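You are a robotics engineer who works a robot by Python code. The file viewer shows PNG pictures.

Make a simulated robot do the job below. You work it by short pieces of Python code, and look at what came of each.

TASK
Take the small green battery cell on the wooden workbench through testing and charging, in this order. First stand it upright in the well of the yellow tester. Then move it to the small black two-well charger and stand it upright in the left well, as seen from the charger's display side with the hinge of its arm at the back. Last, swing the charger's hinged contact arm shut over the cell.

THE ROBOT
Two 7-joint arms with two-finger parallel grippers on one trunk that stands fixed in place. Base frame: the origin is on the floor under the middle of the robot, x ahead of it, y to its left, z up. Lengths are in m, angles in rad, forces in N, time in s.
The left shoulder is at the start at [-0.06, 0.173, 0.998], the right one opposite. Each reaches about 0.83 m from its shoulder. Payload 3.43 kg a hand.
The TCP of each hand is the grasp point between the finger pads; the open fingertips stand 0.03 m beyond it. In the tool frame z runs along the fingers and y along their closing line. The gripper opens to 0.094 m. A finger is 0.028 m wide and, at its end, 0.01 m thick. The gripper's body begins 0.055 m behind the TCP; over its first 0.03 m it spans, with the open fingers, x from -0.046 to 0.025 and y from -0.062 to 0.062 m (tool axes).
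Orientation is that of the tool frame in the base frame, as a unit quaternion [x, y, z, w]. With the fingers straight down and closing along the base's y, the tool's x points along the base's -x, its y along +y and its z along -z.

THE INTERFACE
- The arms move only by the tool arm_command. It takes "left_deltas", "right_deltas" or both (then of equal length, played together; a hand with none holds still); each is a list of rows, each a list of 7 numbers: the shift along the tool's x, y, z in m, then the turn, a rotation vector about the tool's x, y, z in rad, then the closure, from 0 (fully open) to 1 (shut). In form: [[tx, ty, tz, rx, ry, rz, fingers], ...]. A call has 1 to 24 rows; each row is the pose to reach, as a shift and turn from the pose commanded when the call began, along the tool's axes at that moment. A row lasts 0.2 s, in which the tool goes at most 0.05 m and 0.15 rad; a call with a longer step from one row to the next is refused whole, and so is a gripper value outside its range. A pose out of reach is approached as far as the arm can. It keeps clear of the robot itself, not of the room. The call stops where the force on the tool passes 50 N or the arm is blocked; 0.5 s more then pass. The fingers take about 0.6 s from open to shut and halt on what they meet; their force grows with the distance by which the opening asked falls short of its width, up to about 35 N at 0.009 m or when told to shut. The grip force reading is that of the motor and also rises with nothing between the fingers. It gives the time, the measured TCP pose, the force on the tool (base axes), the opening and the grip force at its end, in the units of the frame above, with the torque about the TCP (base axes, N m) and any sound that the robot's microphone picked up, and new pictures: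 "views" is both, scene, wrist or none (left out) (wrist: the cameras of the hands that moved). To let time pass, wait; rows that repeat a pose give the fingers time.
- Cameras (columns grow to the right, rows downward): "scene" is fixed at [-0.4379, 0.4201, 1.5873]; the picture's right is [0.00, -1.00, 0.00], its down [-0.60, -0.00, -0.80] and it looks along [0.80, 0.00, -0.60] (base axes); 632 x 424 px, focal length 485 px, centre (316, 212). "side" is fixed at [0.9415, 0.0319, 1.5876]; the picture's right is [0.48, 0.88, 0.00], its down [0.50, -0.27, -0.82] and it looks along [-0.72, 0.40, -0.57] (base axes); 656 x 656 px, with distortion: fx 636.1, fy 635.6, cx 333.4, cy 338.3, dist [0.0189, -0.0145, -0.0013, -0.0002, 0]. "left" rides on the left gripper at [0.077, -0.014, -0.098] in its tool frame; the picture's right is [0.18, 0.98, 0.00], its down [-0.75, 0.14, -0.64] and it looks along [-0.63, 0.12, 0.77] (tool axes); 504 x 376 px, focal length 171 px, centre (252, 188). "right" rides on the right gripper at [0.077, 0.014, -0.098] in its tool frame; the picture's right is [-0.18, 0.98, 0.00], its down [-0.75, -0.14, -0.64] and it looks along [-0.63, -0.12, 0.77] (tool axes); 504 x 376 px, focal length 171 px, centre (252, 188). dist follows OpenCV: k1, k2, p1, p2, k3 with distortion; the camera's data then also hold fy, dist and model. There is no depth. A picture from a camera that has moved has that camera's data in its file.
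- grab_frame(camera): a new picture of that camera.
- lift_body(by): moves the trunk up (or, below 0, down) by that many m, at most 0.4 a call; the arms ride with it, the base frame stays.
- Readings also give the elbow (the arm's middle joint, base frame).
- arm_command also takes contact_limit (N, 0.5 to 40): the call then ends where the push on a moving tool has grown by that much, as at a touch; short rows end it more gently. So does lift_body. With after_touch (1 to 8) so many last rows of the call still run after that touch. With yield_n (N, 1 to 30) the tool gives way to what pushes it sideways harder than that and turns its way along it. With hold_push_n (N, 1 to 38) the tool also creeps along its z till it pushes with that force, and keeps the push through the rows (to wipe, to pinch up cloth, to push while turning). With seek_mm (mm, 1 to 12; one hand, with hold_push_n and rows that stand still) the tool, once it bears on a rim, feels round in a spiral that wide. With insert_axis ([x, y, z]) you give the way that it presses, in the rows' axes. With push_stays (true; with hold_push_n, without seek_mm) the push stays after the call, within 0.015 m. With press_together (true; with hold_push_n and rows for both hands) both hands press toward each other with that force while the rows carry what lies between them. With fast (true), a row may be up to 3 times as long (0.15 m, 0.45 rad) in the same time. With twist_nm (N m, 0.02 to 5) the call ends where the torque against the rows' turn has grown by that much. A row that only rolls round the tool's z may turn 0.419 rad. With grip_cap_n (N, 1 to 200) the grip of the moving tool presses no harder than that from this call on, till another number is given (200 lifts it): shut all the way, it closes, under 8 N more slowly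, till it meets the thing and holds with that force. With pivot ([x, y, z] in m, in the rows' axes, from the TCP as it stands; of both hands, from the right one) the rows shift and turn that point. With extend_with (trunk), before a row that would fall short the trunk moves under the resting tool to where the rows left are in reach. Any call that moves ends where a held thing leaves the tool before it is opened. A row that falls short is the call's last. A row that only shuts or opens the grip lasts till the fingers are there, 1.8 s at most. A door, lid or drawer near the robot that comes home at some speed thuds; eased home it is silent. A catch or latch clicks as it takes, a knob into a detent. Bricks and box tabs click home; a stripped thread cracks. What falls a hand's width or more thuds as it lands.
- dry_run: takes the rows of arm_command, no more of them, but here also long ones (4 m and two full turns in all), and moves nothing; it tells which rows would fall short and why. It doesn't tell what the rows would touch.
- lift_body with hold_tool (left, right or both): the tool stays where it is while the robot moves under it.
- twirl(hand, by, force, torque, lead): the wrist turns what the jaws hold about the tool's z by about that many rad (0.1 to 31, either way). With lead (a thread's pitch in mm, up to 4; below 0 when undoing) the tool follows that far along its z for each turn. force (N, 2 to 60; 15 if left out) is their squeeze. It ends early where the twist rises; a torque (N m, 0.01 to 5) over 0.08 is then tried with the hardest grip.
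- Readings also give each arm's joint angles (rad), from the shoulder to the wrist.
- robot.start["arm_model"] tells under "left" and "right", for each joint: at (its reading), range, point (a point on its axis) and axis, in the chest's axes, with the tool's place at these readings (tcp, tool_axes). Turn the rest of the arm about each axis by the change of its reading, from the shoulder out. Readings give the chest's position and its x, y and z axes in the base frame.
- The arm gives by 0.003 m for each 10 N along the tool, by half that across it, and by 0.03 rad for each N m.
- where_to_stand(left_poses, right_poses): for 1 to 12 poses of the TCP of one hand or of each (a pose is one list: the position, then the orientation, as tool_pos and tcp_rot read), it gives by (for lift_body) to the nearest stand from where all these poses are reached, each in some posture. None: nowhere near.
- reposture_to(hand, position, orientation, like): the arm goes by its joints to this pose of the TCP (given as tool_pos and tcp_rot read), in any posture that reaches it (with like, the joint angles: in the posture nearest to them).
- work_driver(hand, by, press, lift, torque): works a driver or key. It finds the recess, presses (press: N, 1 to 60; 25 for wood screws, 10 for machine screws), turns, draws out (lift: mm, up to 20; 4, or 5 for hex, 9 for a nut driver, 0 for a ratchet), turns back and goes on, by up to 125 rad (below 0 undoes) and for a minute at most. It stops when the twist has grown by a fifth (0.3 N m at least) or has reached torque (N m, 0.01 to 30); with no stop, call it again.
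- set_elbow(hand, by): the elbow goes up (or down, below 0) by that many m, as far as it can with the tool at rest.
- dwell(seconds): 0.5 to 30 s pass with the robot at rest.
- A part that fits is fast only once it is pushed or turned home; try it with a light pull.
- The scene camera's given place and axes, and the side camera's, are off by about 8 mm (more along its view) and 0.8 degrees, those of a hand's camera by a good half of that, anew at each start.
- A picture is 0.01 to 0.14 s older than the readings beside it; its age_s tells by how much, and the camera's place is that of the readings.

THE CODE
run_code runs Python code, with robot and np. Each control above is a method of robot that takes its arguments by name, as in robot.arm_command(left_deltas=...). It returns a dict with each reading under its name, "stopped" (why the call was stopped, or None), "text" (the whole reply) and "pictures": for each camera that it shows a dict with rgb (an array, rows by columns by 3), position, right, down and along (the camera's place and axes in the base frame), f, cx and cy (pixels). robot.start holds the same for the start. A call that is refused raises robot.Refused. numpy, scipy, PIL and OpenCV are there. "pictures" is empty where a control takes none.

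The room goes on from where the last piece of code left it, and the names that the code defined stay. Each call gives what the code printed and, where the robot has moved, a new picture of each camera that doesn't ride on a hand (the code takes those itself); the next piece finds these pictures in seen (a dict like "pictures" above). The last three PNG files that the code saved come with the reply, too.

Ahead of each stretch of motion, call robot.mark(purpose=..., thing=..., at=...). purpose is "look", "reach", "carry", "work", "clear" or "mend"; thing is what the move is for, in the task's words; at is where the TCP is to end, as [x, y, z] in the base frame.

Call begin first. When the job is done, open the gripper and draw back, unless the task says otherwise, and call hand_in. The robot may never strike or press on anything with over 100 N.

Request:
begin()

```text
The code runs in /workdir/runs/start0.
time: 0.0
left_tool_pos: [0.2677, 0.3349, 1.2292]
left_tcp_rot: [0.001, 1.0, 0.001, -0.001]
left_force: [0.3, 0.3, -0.8]
left_ft_torque: [0.01, 0.02, 0.0]
left_opening: 0.0938
left_gripper_force: 0.1
left_joint angles: [0.154, -0.04, 0.187, 1.068, -0.37, 1.943, -0.159]
left_elbow: [0.0061, 0.2791, 1.2982]
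right_tool_pos: [0.2926, 0.0537, 1.1824]
right_tcp_rot: [0.0, 1.0, 0.0, 0.0]
right_force: [-0.4, 0.6, 0.3]
right_ft_torque: [0.0, -0.01, -0.01]
right_opening: 0.0938
right_gripper_force: 0.0
right_joint angles: [-0.927, 0.45, -0.052, 1.047, -0.323, 1.81, 0.803]
right_elbow: [0.0902, -0.1403, 1.2856]
trunk travel left (down, up): [-0.275, 0.06]
chest position: [-0.0886, -0.0003, 1.0015]
chest axes: [[0.9891, -0.0002, -0.1472], [0.0002, 1.0, 0.0], [0.1472, 0.0, 0.9891]]
at 0 s; pictures: scene, side
```

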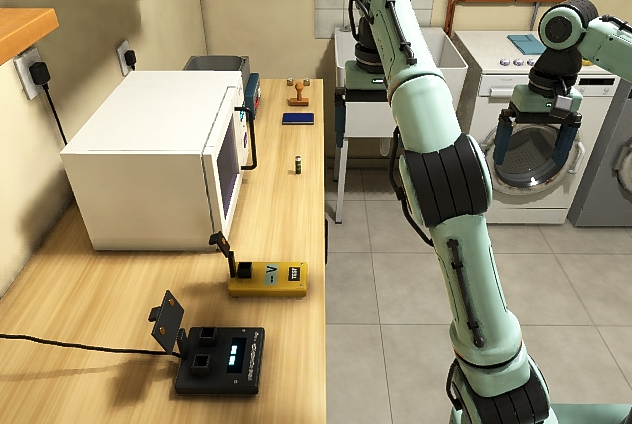

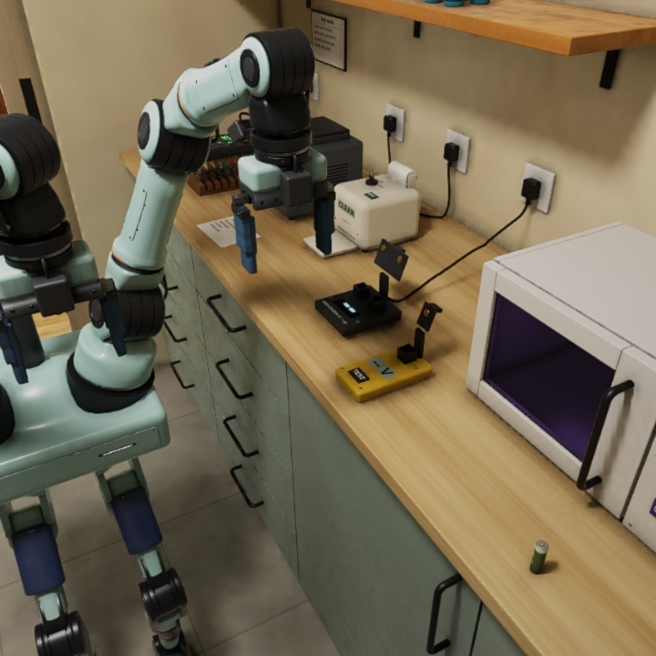

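```python
from PIL import Image
import cv2, json
print(robot.start.keys())
for k,v in robot.start['pictures'].items():
    print(k,{a:b for a,b in v.items() if a!='rgb'})
print(robot.start['arm_model'])
P0=robot.start['pictures']
def crop(p,x0,y0,x1,y1,s,name):
    im=Image.fromarray(p['rgb'][y0:y1,x0:x1]).resize(((x1-x0)*s,(y1-y0)*s),Image.BICUBIC); im.save(name); return im
crop(P0['scene'],130,210,330,410,5,'a.png')
crop(P0['side'],300,220,470,410,6,'b.png')
r=robot.grab_frame(camera='left')
print(r.keys())
L0=r['pictures']['left']; print({a:b for a,b in L0.items() if a!='rgb'})
crop(L0,0,0,504,376,2,'c.png')
```

```text
dict_keys(['stopped', 'text', 'time', 'left_tool_pos', 'left_tcp_rot', 'left_force', 'left_ft_torque', 'left_opening', 'left_gripper_force', 'left_joint angles', 'left_elbow', 'right_tool_pos', 'right_tcp_rot', 'right_force', 'right_ft_torque', 'right_opening', 'right_gripper_force', 'right_joint angles', 'right_elbow', 'trunk travel left (down, up)', 'chest position', 'chest axes', 'pictures', 'arm_model'])
scene {'position': array([-0.4379,  0.4201,  1.5873]), 'right': array([ 0.0016, -1.    ,  0.    ]), 'down': array([-0.5956, -0.001 , -0.8033]), 'along': array([ 0.8033,  0.0013, -0.5956]), 'f': 485.0, 'cx': 316.0, 'cy': 212.0, 'age_s': 0.044}
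right {'position': array([0.2158, 0.0687, 1.2809]), 'right': array([ 1.852e-01,  9.827e-01, -9.000e-04]), 'down': array([ 0.7534, -0.1413,  0.6422]), 'along': array([ 0.631 , -0.1197, -0.7665]), 'f': 171.0, 'cx': 252.0, 'cy': 188.0, 'age_s': 0.024}
left {'position': array([0.1908, 0.3209, 1.328 ]), 'right': array([-0.1824,  0.9832,  0.0014]), 'down': array([0.7529, 0.1387, 0.6434]), 'along': array([ 0.6324,  0.1183, -0.7656]), 'f': 171.0, 'cx': 252.0, 'cy': 188.0, 'age_s': 0.018}
side {'position': array([0.9415, 0.0319, 1.5876]), 'right': array([0.4831, 0.8755, 0.    ]), 'down': array([ 0.4969, -0.2742, -0.8233]), 'along': array([-0.7209,  0.3978, -0.5676]), 'f': 636.1, 'cx': 333.4, 'cy': 338.3, 'fy': 635.6, 'dist': array([ 0.0189, -0.0145, -0.0013, -0.0002,  0.    ]), 'model': 'radial', 'age_s': 0.033}
{'left': {'at': [0.15272, -0.03997, 0.18588, 1.06832, -0.37071, 1.9429, -0.15935], 'range': [[-2.25147, 2.25147], [-1.46608, 2.05949], [-2.56563, 2.56563], [0.03491, 2.56563], [-2.86234, 2.86234], [-2.00713, 2.00713], [-3.00197, 3.00197]], 'point': [[0.03, 0.1192, -0.1485], [0.03, 0.1734, 0.0], [0.0262, 0.206, 0.091], [0.0527, 0.2814, 0.305], [0.1159, 0.3062, 0.3806], [0.2892, 0.3359, 0.4809], [0.2995, 0.3359, 0.4116]], 'axis': [[0.0, 0.3429, 0.9394], [-0.1522, 0.9284, -0.3389], [0.0396, -0.3369, -0.9407], [0.033, 0.9414, -0.3358], [-0.8562, -0.1467, -0.4954], [-0.156, 0.9875, -0.0227], [-0.1476, -0.0006, 0.9891]], 'slides': [False, False, False, False, False, False, False], 'tcp': [0.3194, 0.336, 0.2781], 'tool_axes': [[-0.9891, 0.0011, -0.1476], [0.001, 1.0, 0.0007], [0.1476, 0.0006, -0.9891]]}, 'right': {'at': [-0.92747, 0.44942, -0.05166, 1.0472, -0.32306, 1.81026, 0.80215], 'range': [[-2.25147, 2.25147], [-1.46608, 2.05949], [-2.56563, 2.56563], [0.03491, 2.56563], [-2.86234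, 2.86234], [-2.00713, 2.00713], [-3.00197, 3.00197]], 'point': [[0.03, -0.1192, -0.1485], [0.03, -0.1734, 0.0], [0.0552, -0.1717, 0.0934], [0.1346, -0.1395, 0.3051], [0.1927, -0.0866, 0.3697], [0.3208, 0.0547, 0.4373], [0.3311, 0.0547, 0.368]], 'axis': [[0.0, 0.3429, -0.9394], [-0.8001, 0.5635, 0.2057], [0.2606, 0.0177, 0.9653], [-0.7712, 0.6054, 0.1971], [0.6333, 0.698, 0.3342], [-0.7107, 0.6955, -0.1058], [0.1473, 0.0002, -0.9891]], 'slides': [False, False, False, False, False, False, False], 'tcp': [0.351, 0.0547, 0.2345], 'tool_axes': [[-0.9891, 0.0004, -0.1473], [0.0004, 1.0, 0.0002], [0.1473, 0.0002, -0.9891]]}}
dict_keys(['stopped', 'text', 'taken', 'pictures'])
{'position': array([0.1908, 0.3209, 1.328 ]), 'right': array([-0.1824,  0.9832,  0.0014]), 'down': array([0.7529, 0.1387, 0.6434]), 'along': array([ 0.6324,  0.1183, -0.7656]), 'f': 171.0, 'cx': 252.0, 'cy': 188.0, 'age_s': 0.018}
at 0 s; pictures: a.png, b.png, c.png
```

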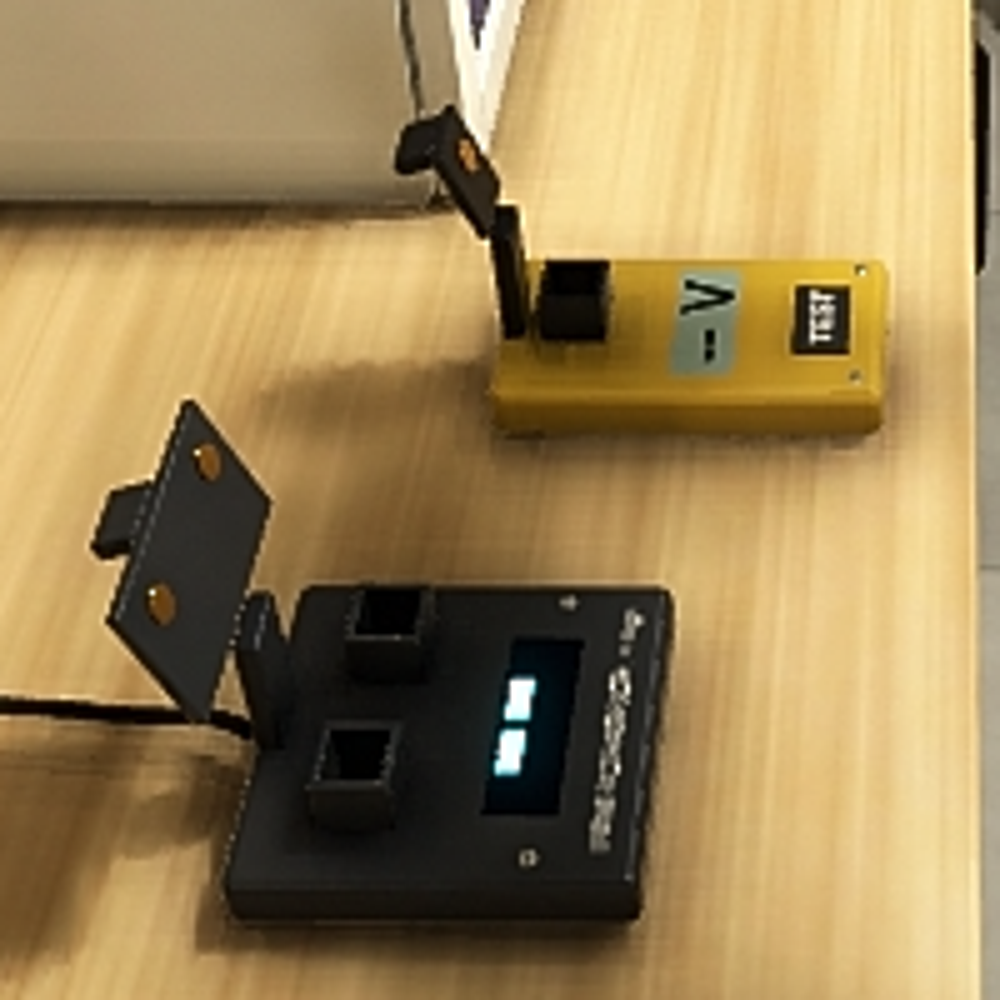

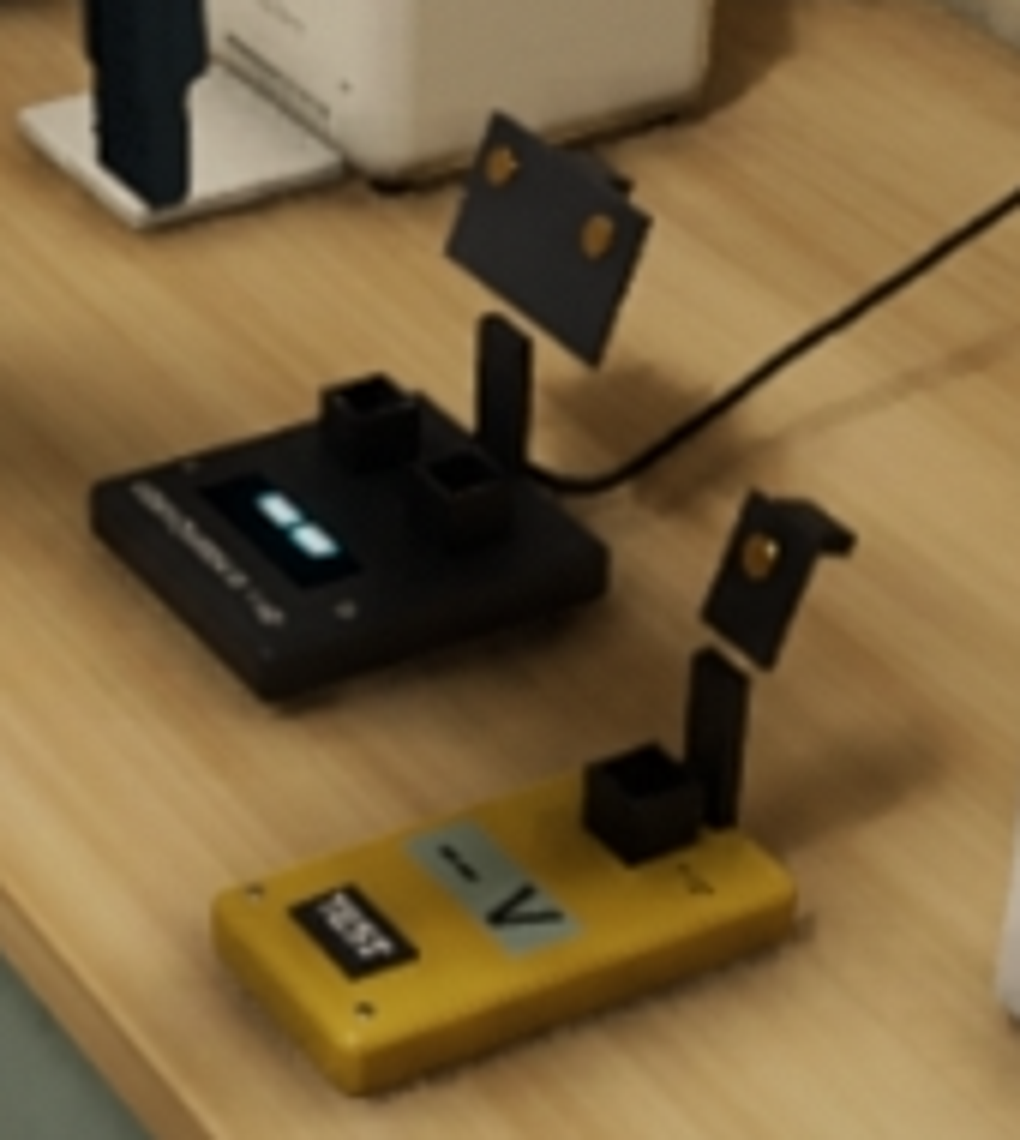

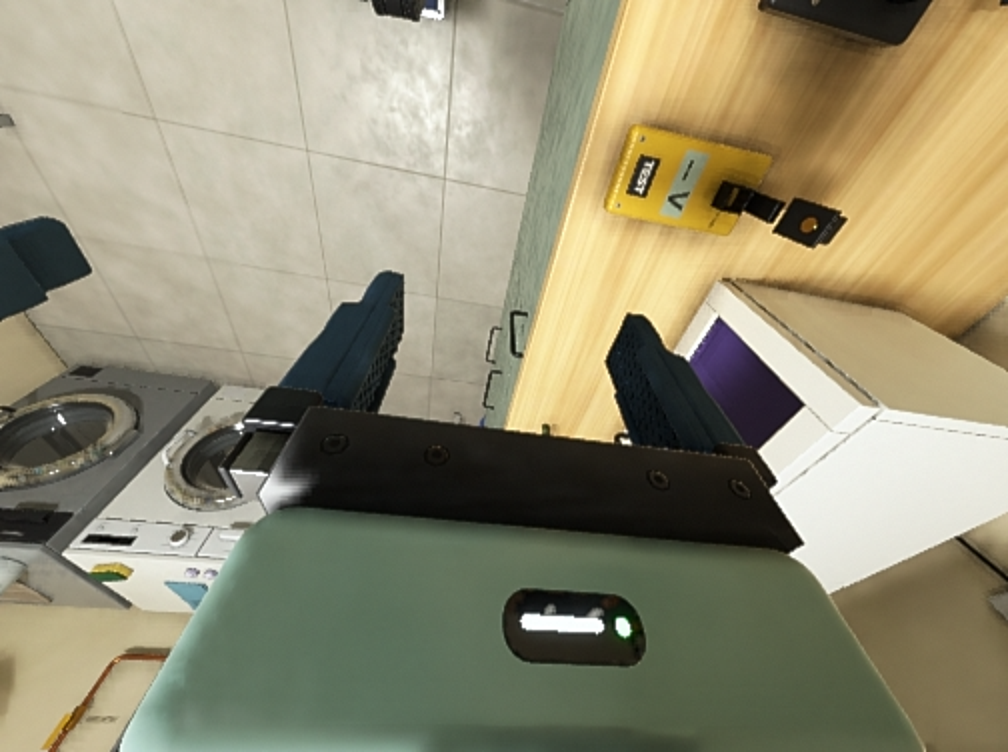

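```python
from scipy.spatial.transform import Rotation as Rot
from scipy.optimize import least_squares
from PIL import ImageDraw
def ray(p,u,v):
    fx=p['f']; fy=p.get('fy',fx)
    if 'dist' in p:
        K=np.array([[fx,0,p['cx']],[0,fy,p['cy']],[0,0,1]])
        x,y=cv2.undistortPoints(np.array([[[u,v]]],float),K,np.array(p['dist']))[0,0]
    else:
        x=(u-p['cx'])/fx; y=(v-p['cy'])/fy
    d=x*np.array(p['right'])+y*np.array(p['down'])+np.array(p['along'])
    return np.array(p['position']),d/np.linalg.norm(d)
def proj(p,X):
    X=np.atleast_2d(X)-np.array(p['position'])
    c=np.stack([X@p['right'],X@p['down'],X@p['along']],1)
    x=c[:,0]/c[:,2]; y=c[:,1]/c[:,2]
    if 'dist' in p:
        k1,k2,p1,p2,k3=p['dist']; r2=x*x+y*y
        rad=1+k1*r2+k2*r2**2+k3*r2**3
        x,y=x*rad+2*p1*x*y+p2*(r2+2*x*x), y*rad+p1*(r2+2*y*y)+2*p2*x*y
    return np.stack([p['f']*x+p['cx'],p.get('fy',p['f'])*y+p['cy']],1)
def tri(obs):
    A=np.zeros((3,3));b=np.zeros(3);rs=[]
    for p,u,v in obs:
        o,d=ray(p,u,v);M=np.eye(3)-np.outer(d,d);A+=M;b+=M@o;rs.append((o,M))
    X=np.linalg.solve(A,b)
    return X,[round(float(np.linalg.norm(M@(X-o))),4) for o,M in rs]
def onz(p,u,v,z):
    o,d=ray(p,u,v);return o+d*(z-o[2])/d[2]
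def zoom(p,x0,y0,x1,y1,s,name,gamma=1.0,grid=10,pts=None):
    a=p['rgb'][y0:y1,x0:x1].astype(float)/255
    a=(a**gamma*255).astype(np.uint8)
    im=Image.fromarray(a).resize(((x1-x0)*s,(y1-y0)*s),Image.BICUBIC)
    d=ImageDraw.Draw(im)
    if grid:
        for x in range((x0+grid-1)//grid*grid,x1,grid):
            X=(x-x0+0.5)*s; d.line([(X,0),(X,8)],fill=(255,0,0)); d.text((X+2,8),str(x),fill=(255,0,0))
        for y in range((y0+grid-1)//grid*grid,y1,grid):
            Y=(y-y0+0.5)*s; d.line([(0,Y),(8,Y)],fill=(255,0,0)); d.text((10,Y-4),str(y),fill=(255,0,0))
    if pts is not None:
        for u,v in pts:
            X=(u-x0+0.5)*s;Y=(v-y0+0.5)*s
            d.line([(X-4,Y),(X+4,Y)],fill=(255,0,255));d.line([(X,Y-4),(X,Y+4)],fill=(255,0,255))
    im.save(name); return im
np.set_printoptions(precision=4,suppress=True)
def avg(cam,n=8):
    fs=[robot.grab_frame(camera=cam)['pictures'][cam] for i in range(n)]
    p=dict(fs[0]); p['rgb']=np.mean([f['rgb'].astype(float) for f in fs],0).round().astype(np.uint8); return p
SC=avg('scene'); SI=avg('side'); L0=avg('left')
zoom(SC,200,220,320,310,9,'a.png',0.6)
zoom(SI,325,290,455,410,8,'b.png',0.6)
zoom(L0,290,50,430,140,8,'c.png',0.6)
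```

```text
at 0 s; pictures: a.png, b.png, c.png
```

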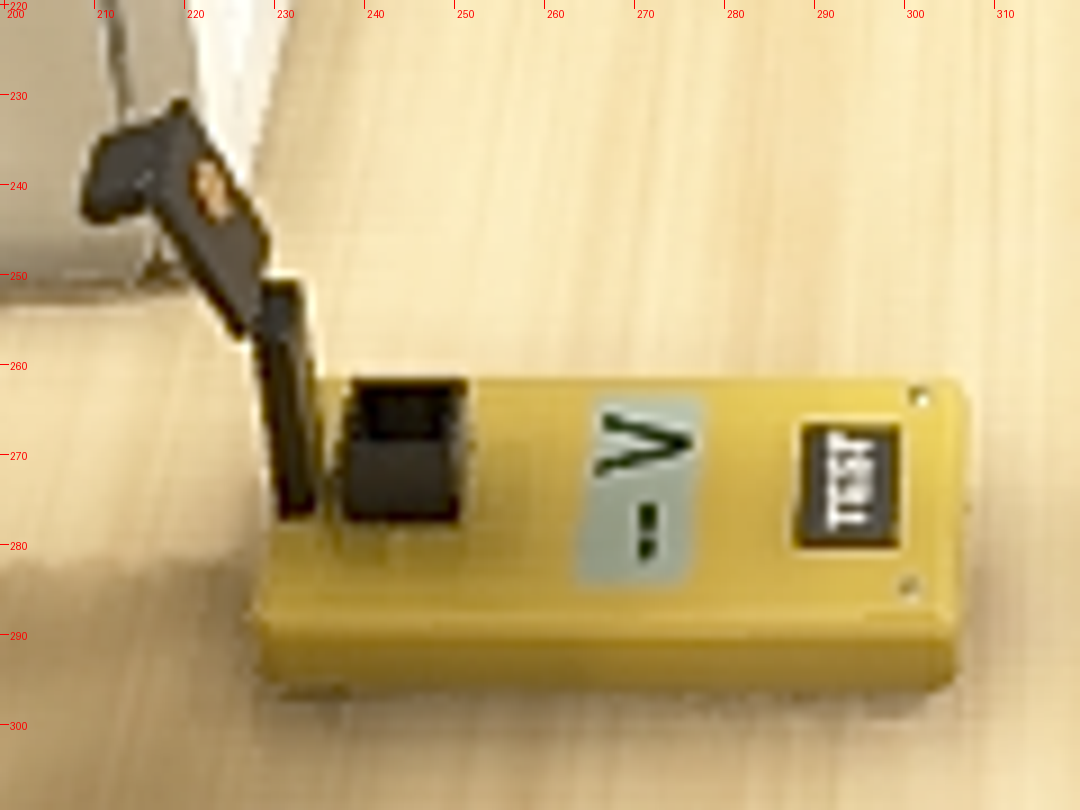

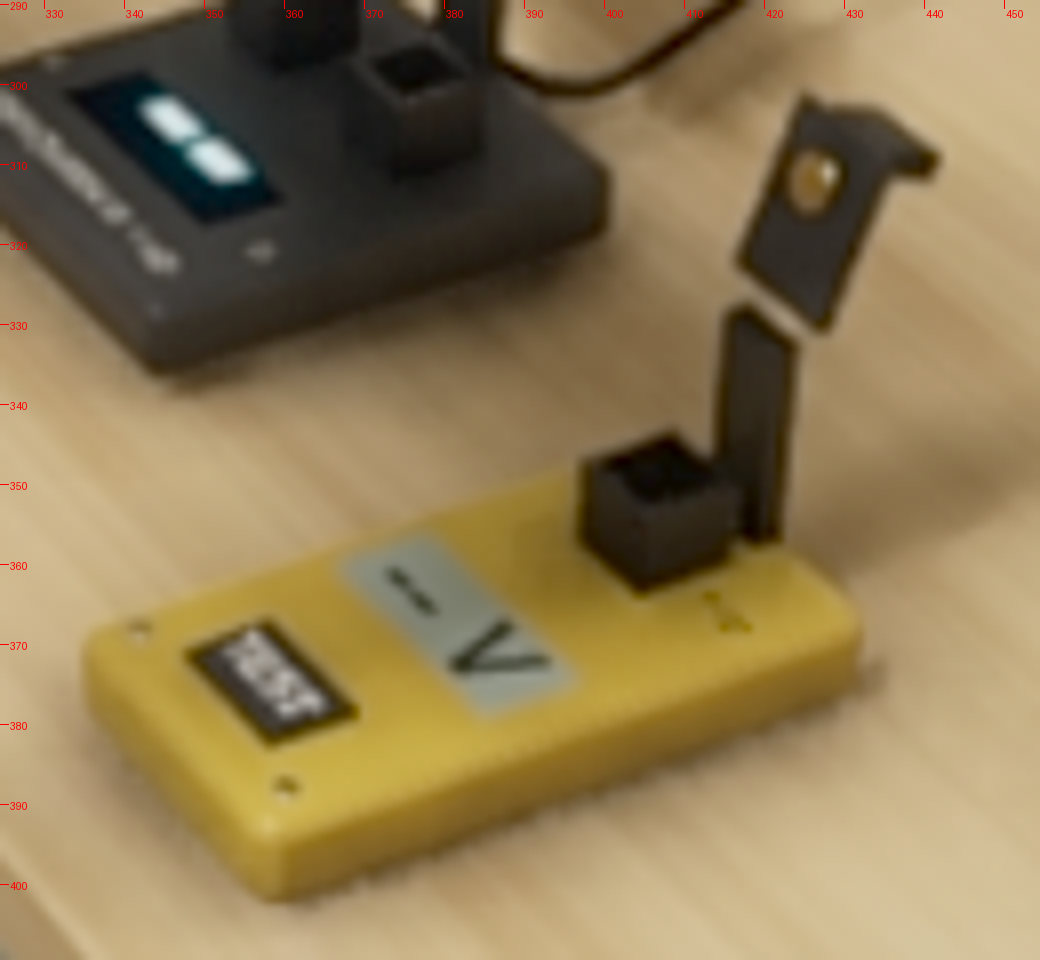

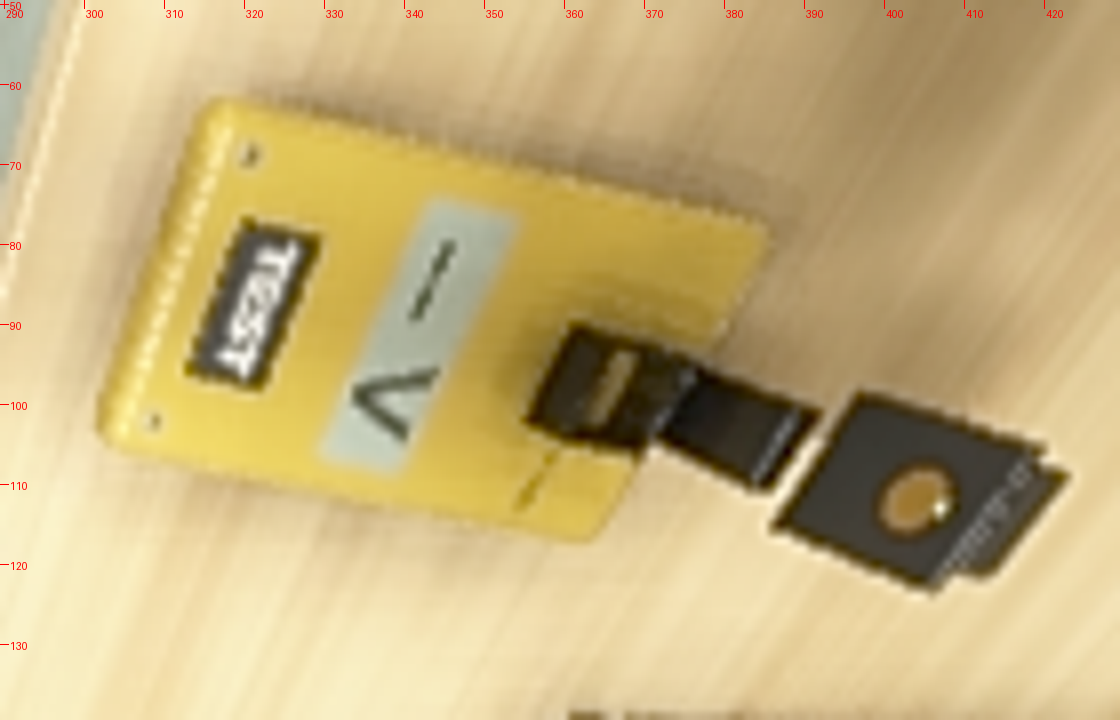

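```python
zoom(SC,140,280,275,400,8,'a.png',0.5)
zoom(SI,305,230,420,345,9,'b.png',0.5)
a=zoom(SC,280,145,315,185,14,'c1.png',0.8); b=zoom(SI,520,533,560,583,12,'c2.png',0.7)
im=Image.new('RGB',(1000,600)); im.paste(a,(0,0)); im.paste(b,(500,0)); im.save('c.png')
```

```text
at 0 s; pictures: c1.png, c2.png, c.png
```

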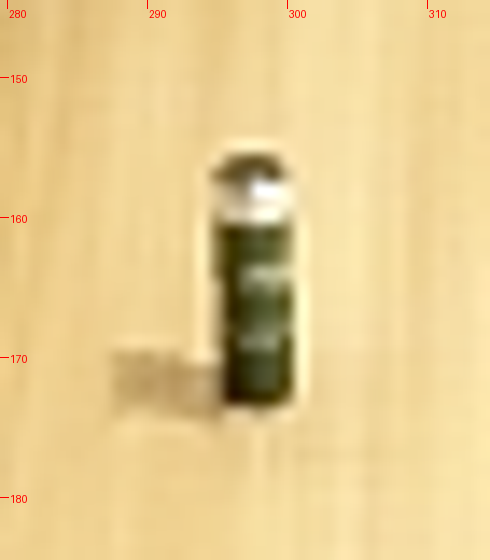

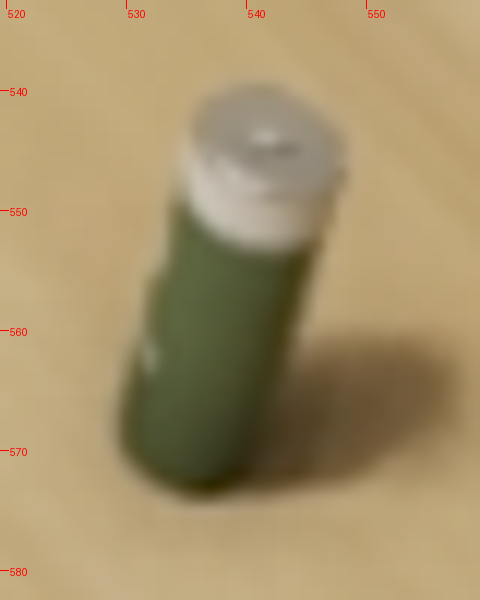

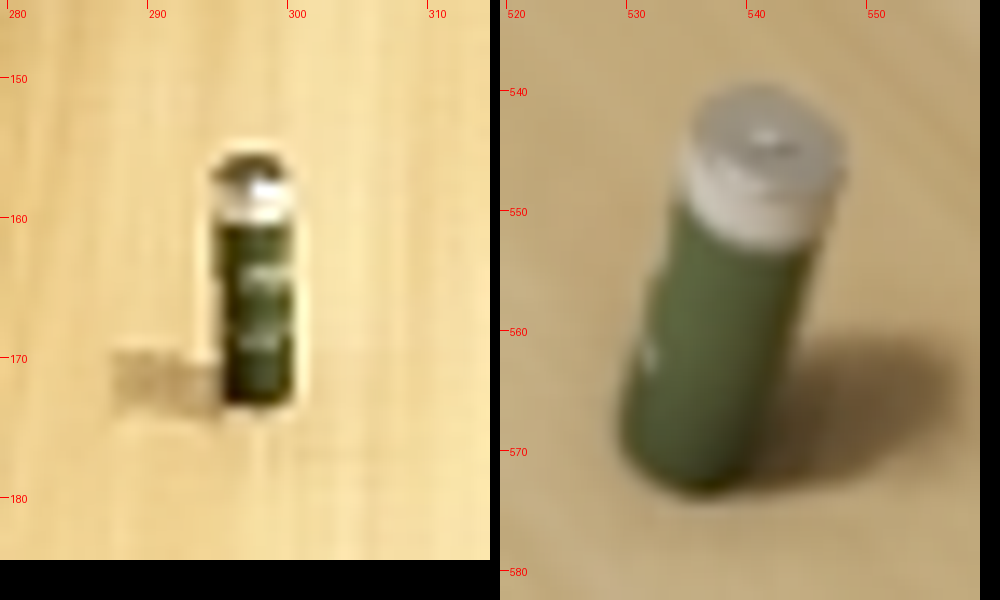

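View /workdir/runs/start0/a.png

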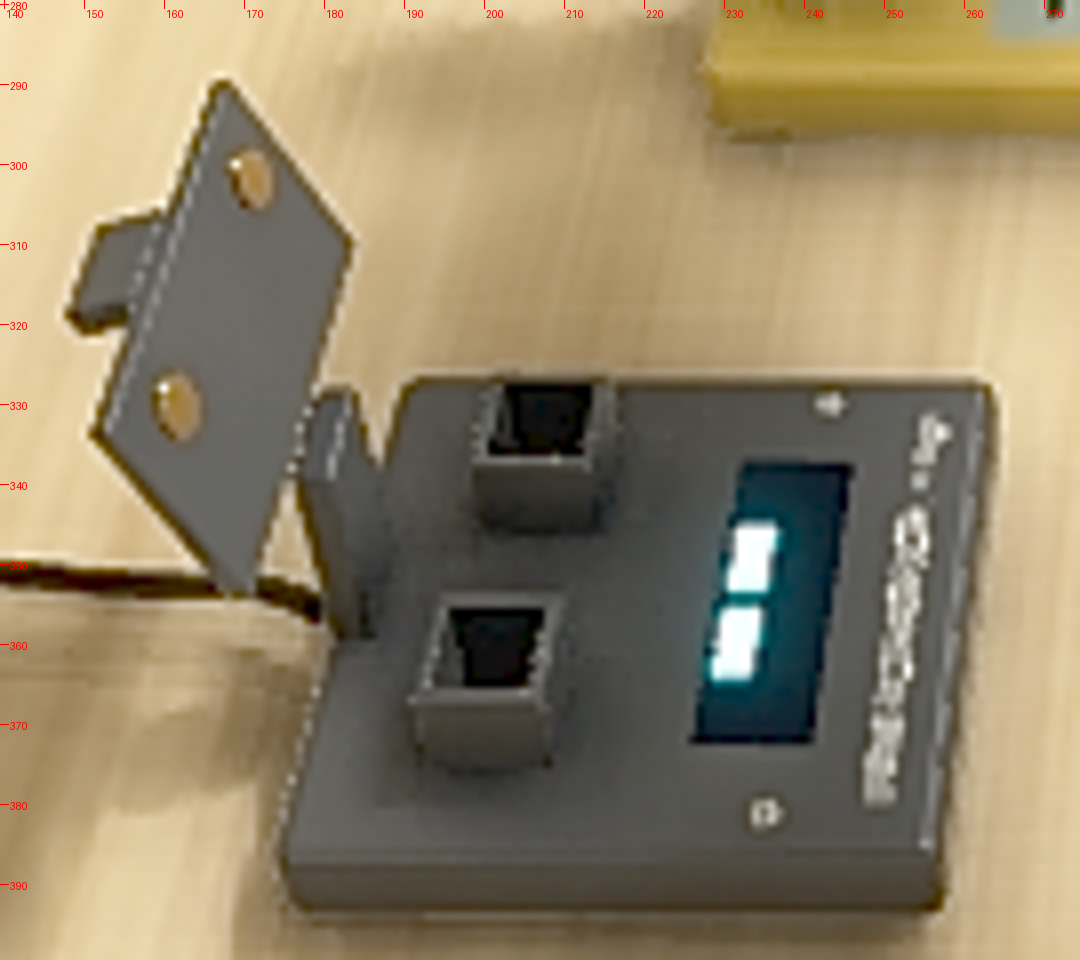

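View /workdir/runs/start0/b.png

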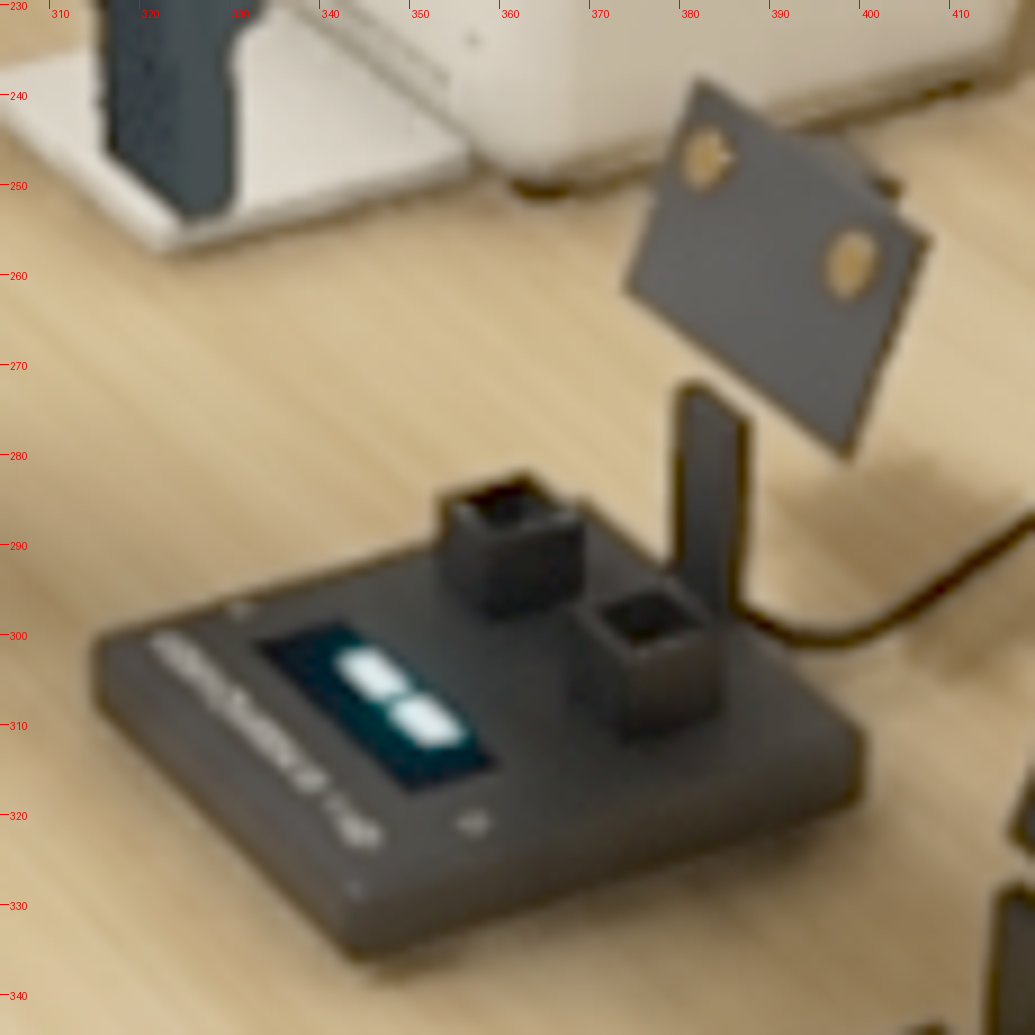

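```python
F={
't_screw+':[(SC,301.6,263.5),(SI,360.4,387.9),(L0,308.5,102.1)],
't_screw-':[(SC,300.5,284.6),(SI,342,368.4),(L0,320.6,68.9)],
't_contact':[(SC,222.9,240.5),(SI,426.4,312.3),(L0,404.1,112)],
't_test':[(SC,293.8,273.5),(SI,358.4,374.9),(L0,321.2,87.6)],
't_disp':[(SC,270.6,274),(SI,381.8,367.4),(L0,341.8,91.6)],
't_well':[(SC,244.6,265.2),(SI,406.9,348.7)],
'c_con-':[(SC,161.6,330.3),(SI,382.9,247.1)],
'c_con+':[(SC,170.9,301.9),(SI,399.1,258.9)],
'c_screw-':[(SC,235.1,381),(SI,331.2,297.1)],
'c_screw+':[(SC,243.1,329.9),(SI,357.2,320.9)],
'c_well-':[(SC,200.8,360.5),(SI,361.2,286)],
'c_well+':[(SC,207.8,332),(SI,376.5,297.9)],
'c_pt-':[(SC,151,333.5),(SI,382.2,237.9)],
'c_pt+':[(SC,167.3,289.3),(SI,408.2,255.9)],
'c_pb+':[(SC,183.7,309.9),(SI,398.7,280.9)],
'c_pb-':[(SC,169.5,354.5),(SI,373.7,261.6)],
'c_post':[(SC,180.6,333.8),(SI,383.5,274.5)],
'cell_top':[(SC,297.4,157),(SI,541.8,544.2)],
'cell_bot':[(SC,297.8,172),(SI,535.5,569)],
}
for k,o in F.items():
    print(k,*tri(o), *(tri(o[:2]) if len(o)>2 else ''))
```

```text
t_screw+ [0.2625 0.4527 0.9415] [0.0035, 0.0032, 0.0029] [0.2654 0.4518 0.9417] [0.0026, 0.0026]
t_screw- [0.2042 0.4524 0.9424] [0.0027, 0.0026, 0.0024] [0.2067 0.4517 0.9422] [0.0019, 0.0019]
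t_contact [0.2335 0.5925 1.0245] [0.0034, 0.0052, 0.0038] [0.2368 0.5926 1.0252] [0.0036, 0.0036]
t_test [0.2329 0.4666 0.9429] [0.0033, 0.0032, 0.003] [0.2359 0.4657 0.9429] [0.0024, 0.0024]
t_disp [0.2328 0.5112 0.9417] [0.0037, 0.0041, 0.0035] [0.2362 0.5106 0.9417] [0.003, 0.003]
t_well [0.2372 0.5586 0.9639] [0.0033, 0.0033]
c_con- [0.0208 0.6452 1.0377] [0.0032, 0.0032]
c_con+ [0.076  0.6454 1.0374] [0.0034, 0.0034]
c_screw- [-0.0005  0.5448  0.9455] [0.0018, 0.0018]
c_screw+ [0.0978 0.5453 0.9453] [0.0024, 0.0024]
c_well- [0.0217 0.5988 0.9661] [0.0026, 0.0026]
c_well+ [0.0762 0.5987 0.9671] [0.0036, 0.0036]
c_pt- [0.0054 0.6534 1.049 ] [0.0027, 0.0027]
c_pt+ [0.0922 0.6533 1.0485] [0.0039, 0.0039]
c_pb+ [0.0925 0.6356 1.0015] [0.0037, 0.0037]
c_pb- [0.0054 0.636  1.0023] [0.0027, 0.0027]
c_post [0.0488 0.6311 0.9957] [0.003, 0.003]
cell_top [0.6409 0.4724 0.9645] [0.0036, 0.0036]
cell_bot [0.6419 0.4725 0.9189] [0.0036, 0.0036]
at 0 s; pictures: none, as the robot has not moved
```

```python
def Rtool(az,tilt,camtop=False):
    # tool z points toward azimuth az, tilted 'tilt' from straight down; closing line horizontal
    a=np.radians(az);t=np.radians(tilt)
    h=np.array([np.cos(a),np.sin(a),0]);up=np.array([0,0,1.])
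    z=np.sin(t)*h-np.cos(t)*up
    x=-np.cos(t)*h-np.sin(t)*up
    if camtop:x=-x
    y=np.cross(z,x)
    return Rot.from_matrix(np.stack([x,y,z],1))
state=dict(robot.start)
def cur(): return np.array(state['left_tool_pos']),Rot.from_quat(state['left_tcp_rot'])
def rowto(p,R,g,p0=None,R0=None):
    if p0 is None:p0,R0=cur()
    return [*map(float,R0.inv().apply(np.array(p)-p0)),*map(float,(R0.inv()*R).as_rotvec()),float(g)]
grip=np.array([0.641,0.472,0.955])
for ct in (False,True):
  for tilt in (0,20,30,40,45,50,60):
    R=Rtool(23,tilt,ct); p=grip-0.02*R.apply([0,0,1])
    r=robot.where_to_stand(left_poses=[[*map(float,p),*map(float,R.as_quat())]])
    print(ct,tilt,r['text'])
print(tri([(SC,244,108),(SI,630,384)]),tri([(SC,243,167),(SI,598,480)]))
zoom(SC,180,60,330,260,5,'a.png',0.8)
zoom(SI,440,200,656,620,3,'b.png',0.8,grid=20)
```

```text
False 0 by: None
False 20 by: None
False 30 by: None
False 40 by: None
False 45 by: None
False 50 by: None
False 60 by: 0.0
True 0 by: None
True 20 by: None
True 30 by: None
True 40 by: None
True 45 by: None
True 50 by: None
True 60 by: 0.0
(array([0.6037, 0.5955, 1.1229]), [0.0118, 0.0118]) (array([0.6002, 0.6081, 0.9613]), [0.0058, 0.0058])
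at 0 s; pictures: scene, side, a.png, b.png
```

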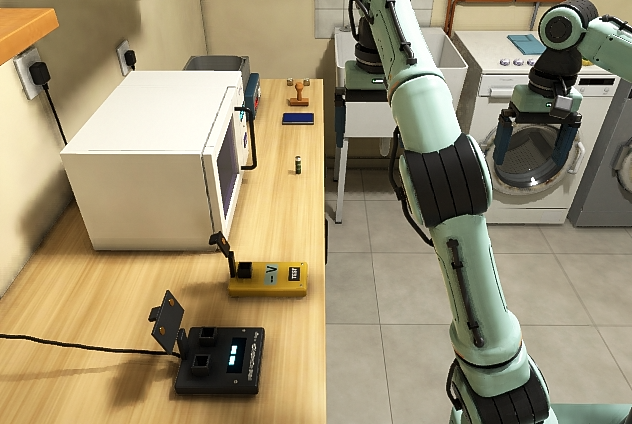

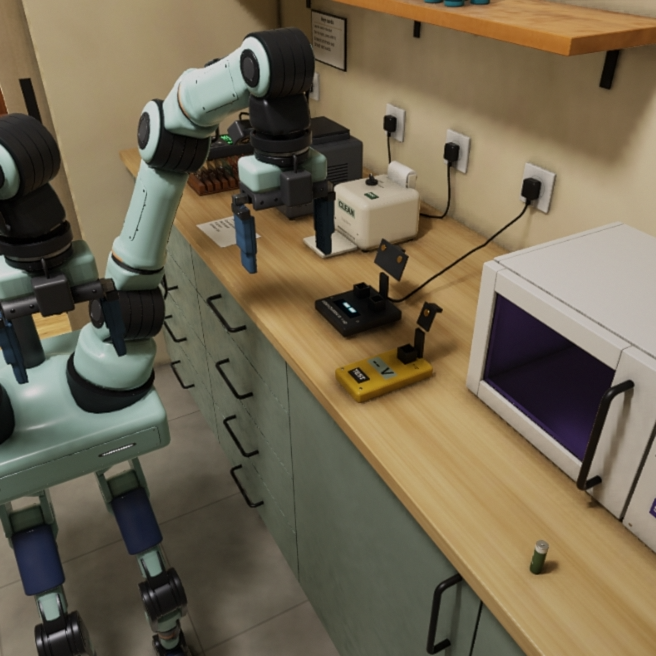

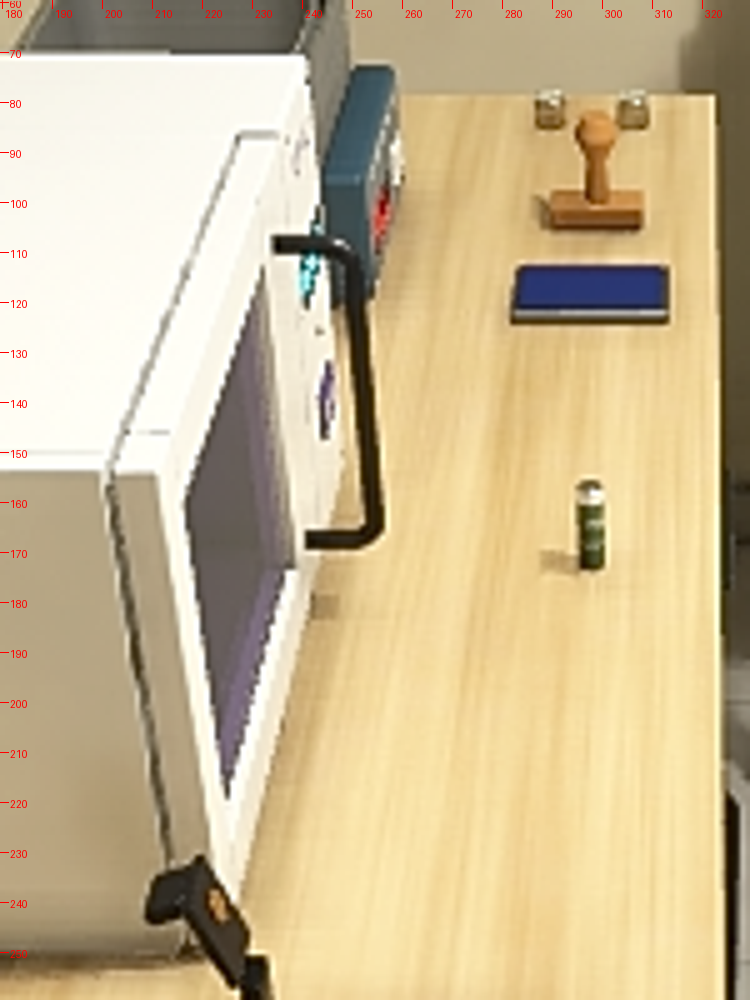

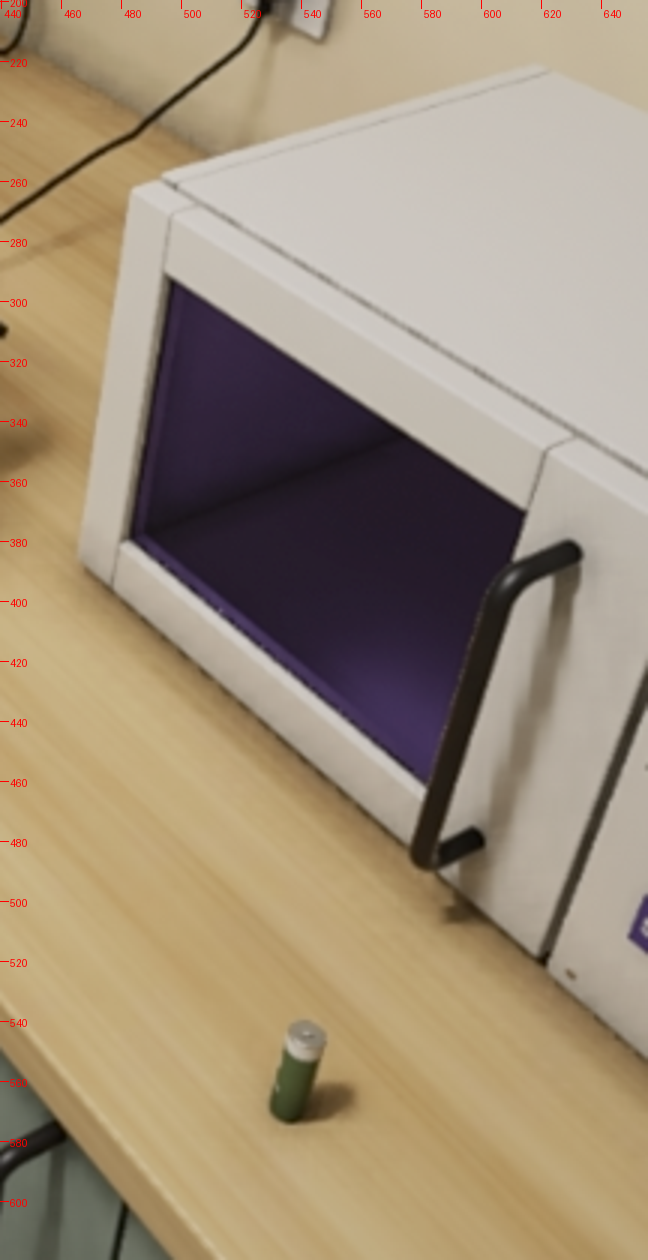

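```python
for ct in (False,True):
  for az,tilt in ((23,52),(23,55),(23,58),(23,60),(23,65),(10,60),(35,60)):
    R=Rtool(az,tilt,ct); p=np.array([0.641,0.472,0.962])-0.02*R.apply([0,0,1])
    try:
        r=robot.dry_run(left_deltas=[rowto(p-0.08*R.apply([0,0,1]),R,0.4),rowto(p,R,0.4)])
        print(ct,az,tilt,r['text'])
    except robot.Refused as e: print(ct,az,tilt,'refused',e)
zoom(SC,480,40,610,190,7,'a.png',0.6)
zoom(SI,215,100,355,285,6,'b.png',0.6)
zoom(L0,120,110,400,290,4,'c.png',0.5,grid=20)
```

```text
False 23 52 every row is in reach
False 23 55 every row is in reach
False 23 58 every row is in reach
False 23 60 every row is in reach
False 23 65 every row is in reach
False 10 60 every row is in reach
False 35 60 every row is in reach
True 23 52 every row is in reach
True 23 55 every row is in reach
True 23 58 every row is in reach
True 23 60 every row is in reach
True 23 65 every row is in reach
True 10 60 every row is in reach
True 35 60 every row is in reach
at 0 s; pictures: scene, side, a.png, b.png, c.png
```

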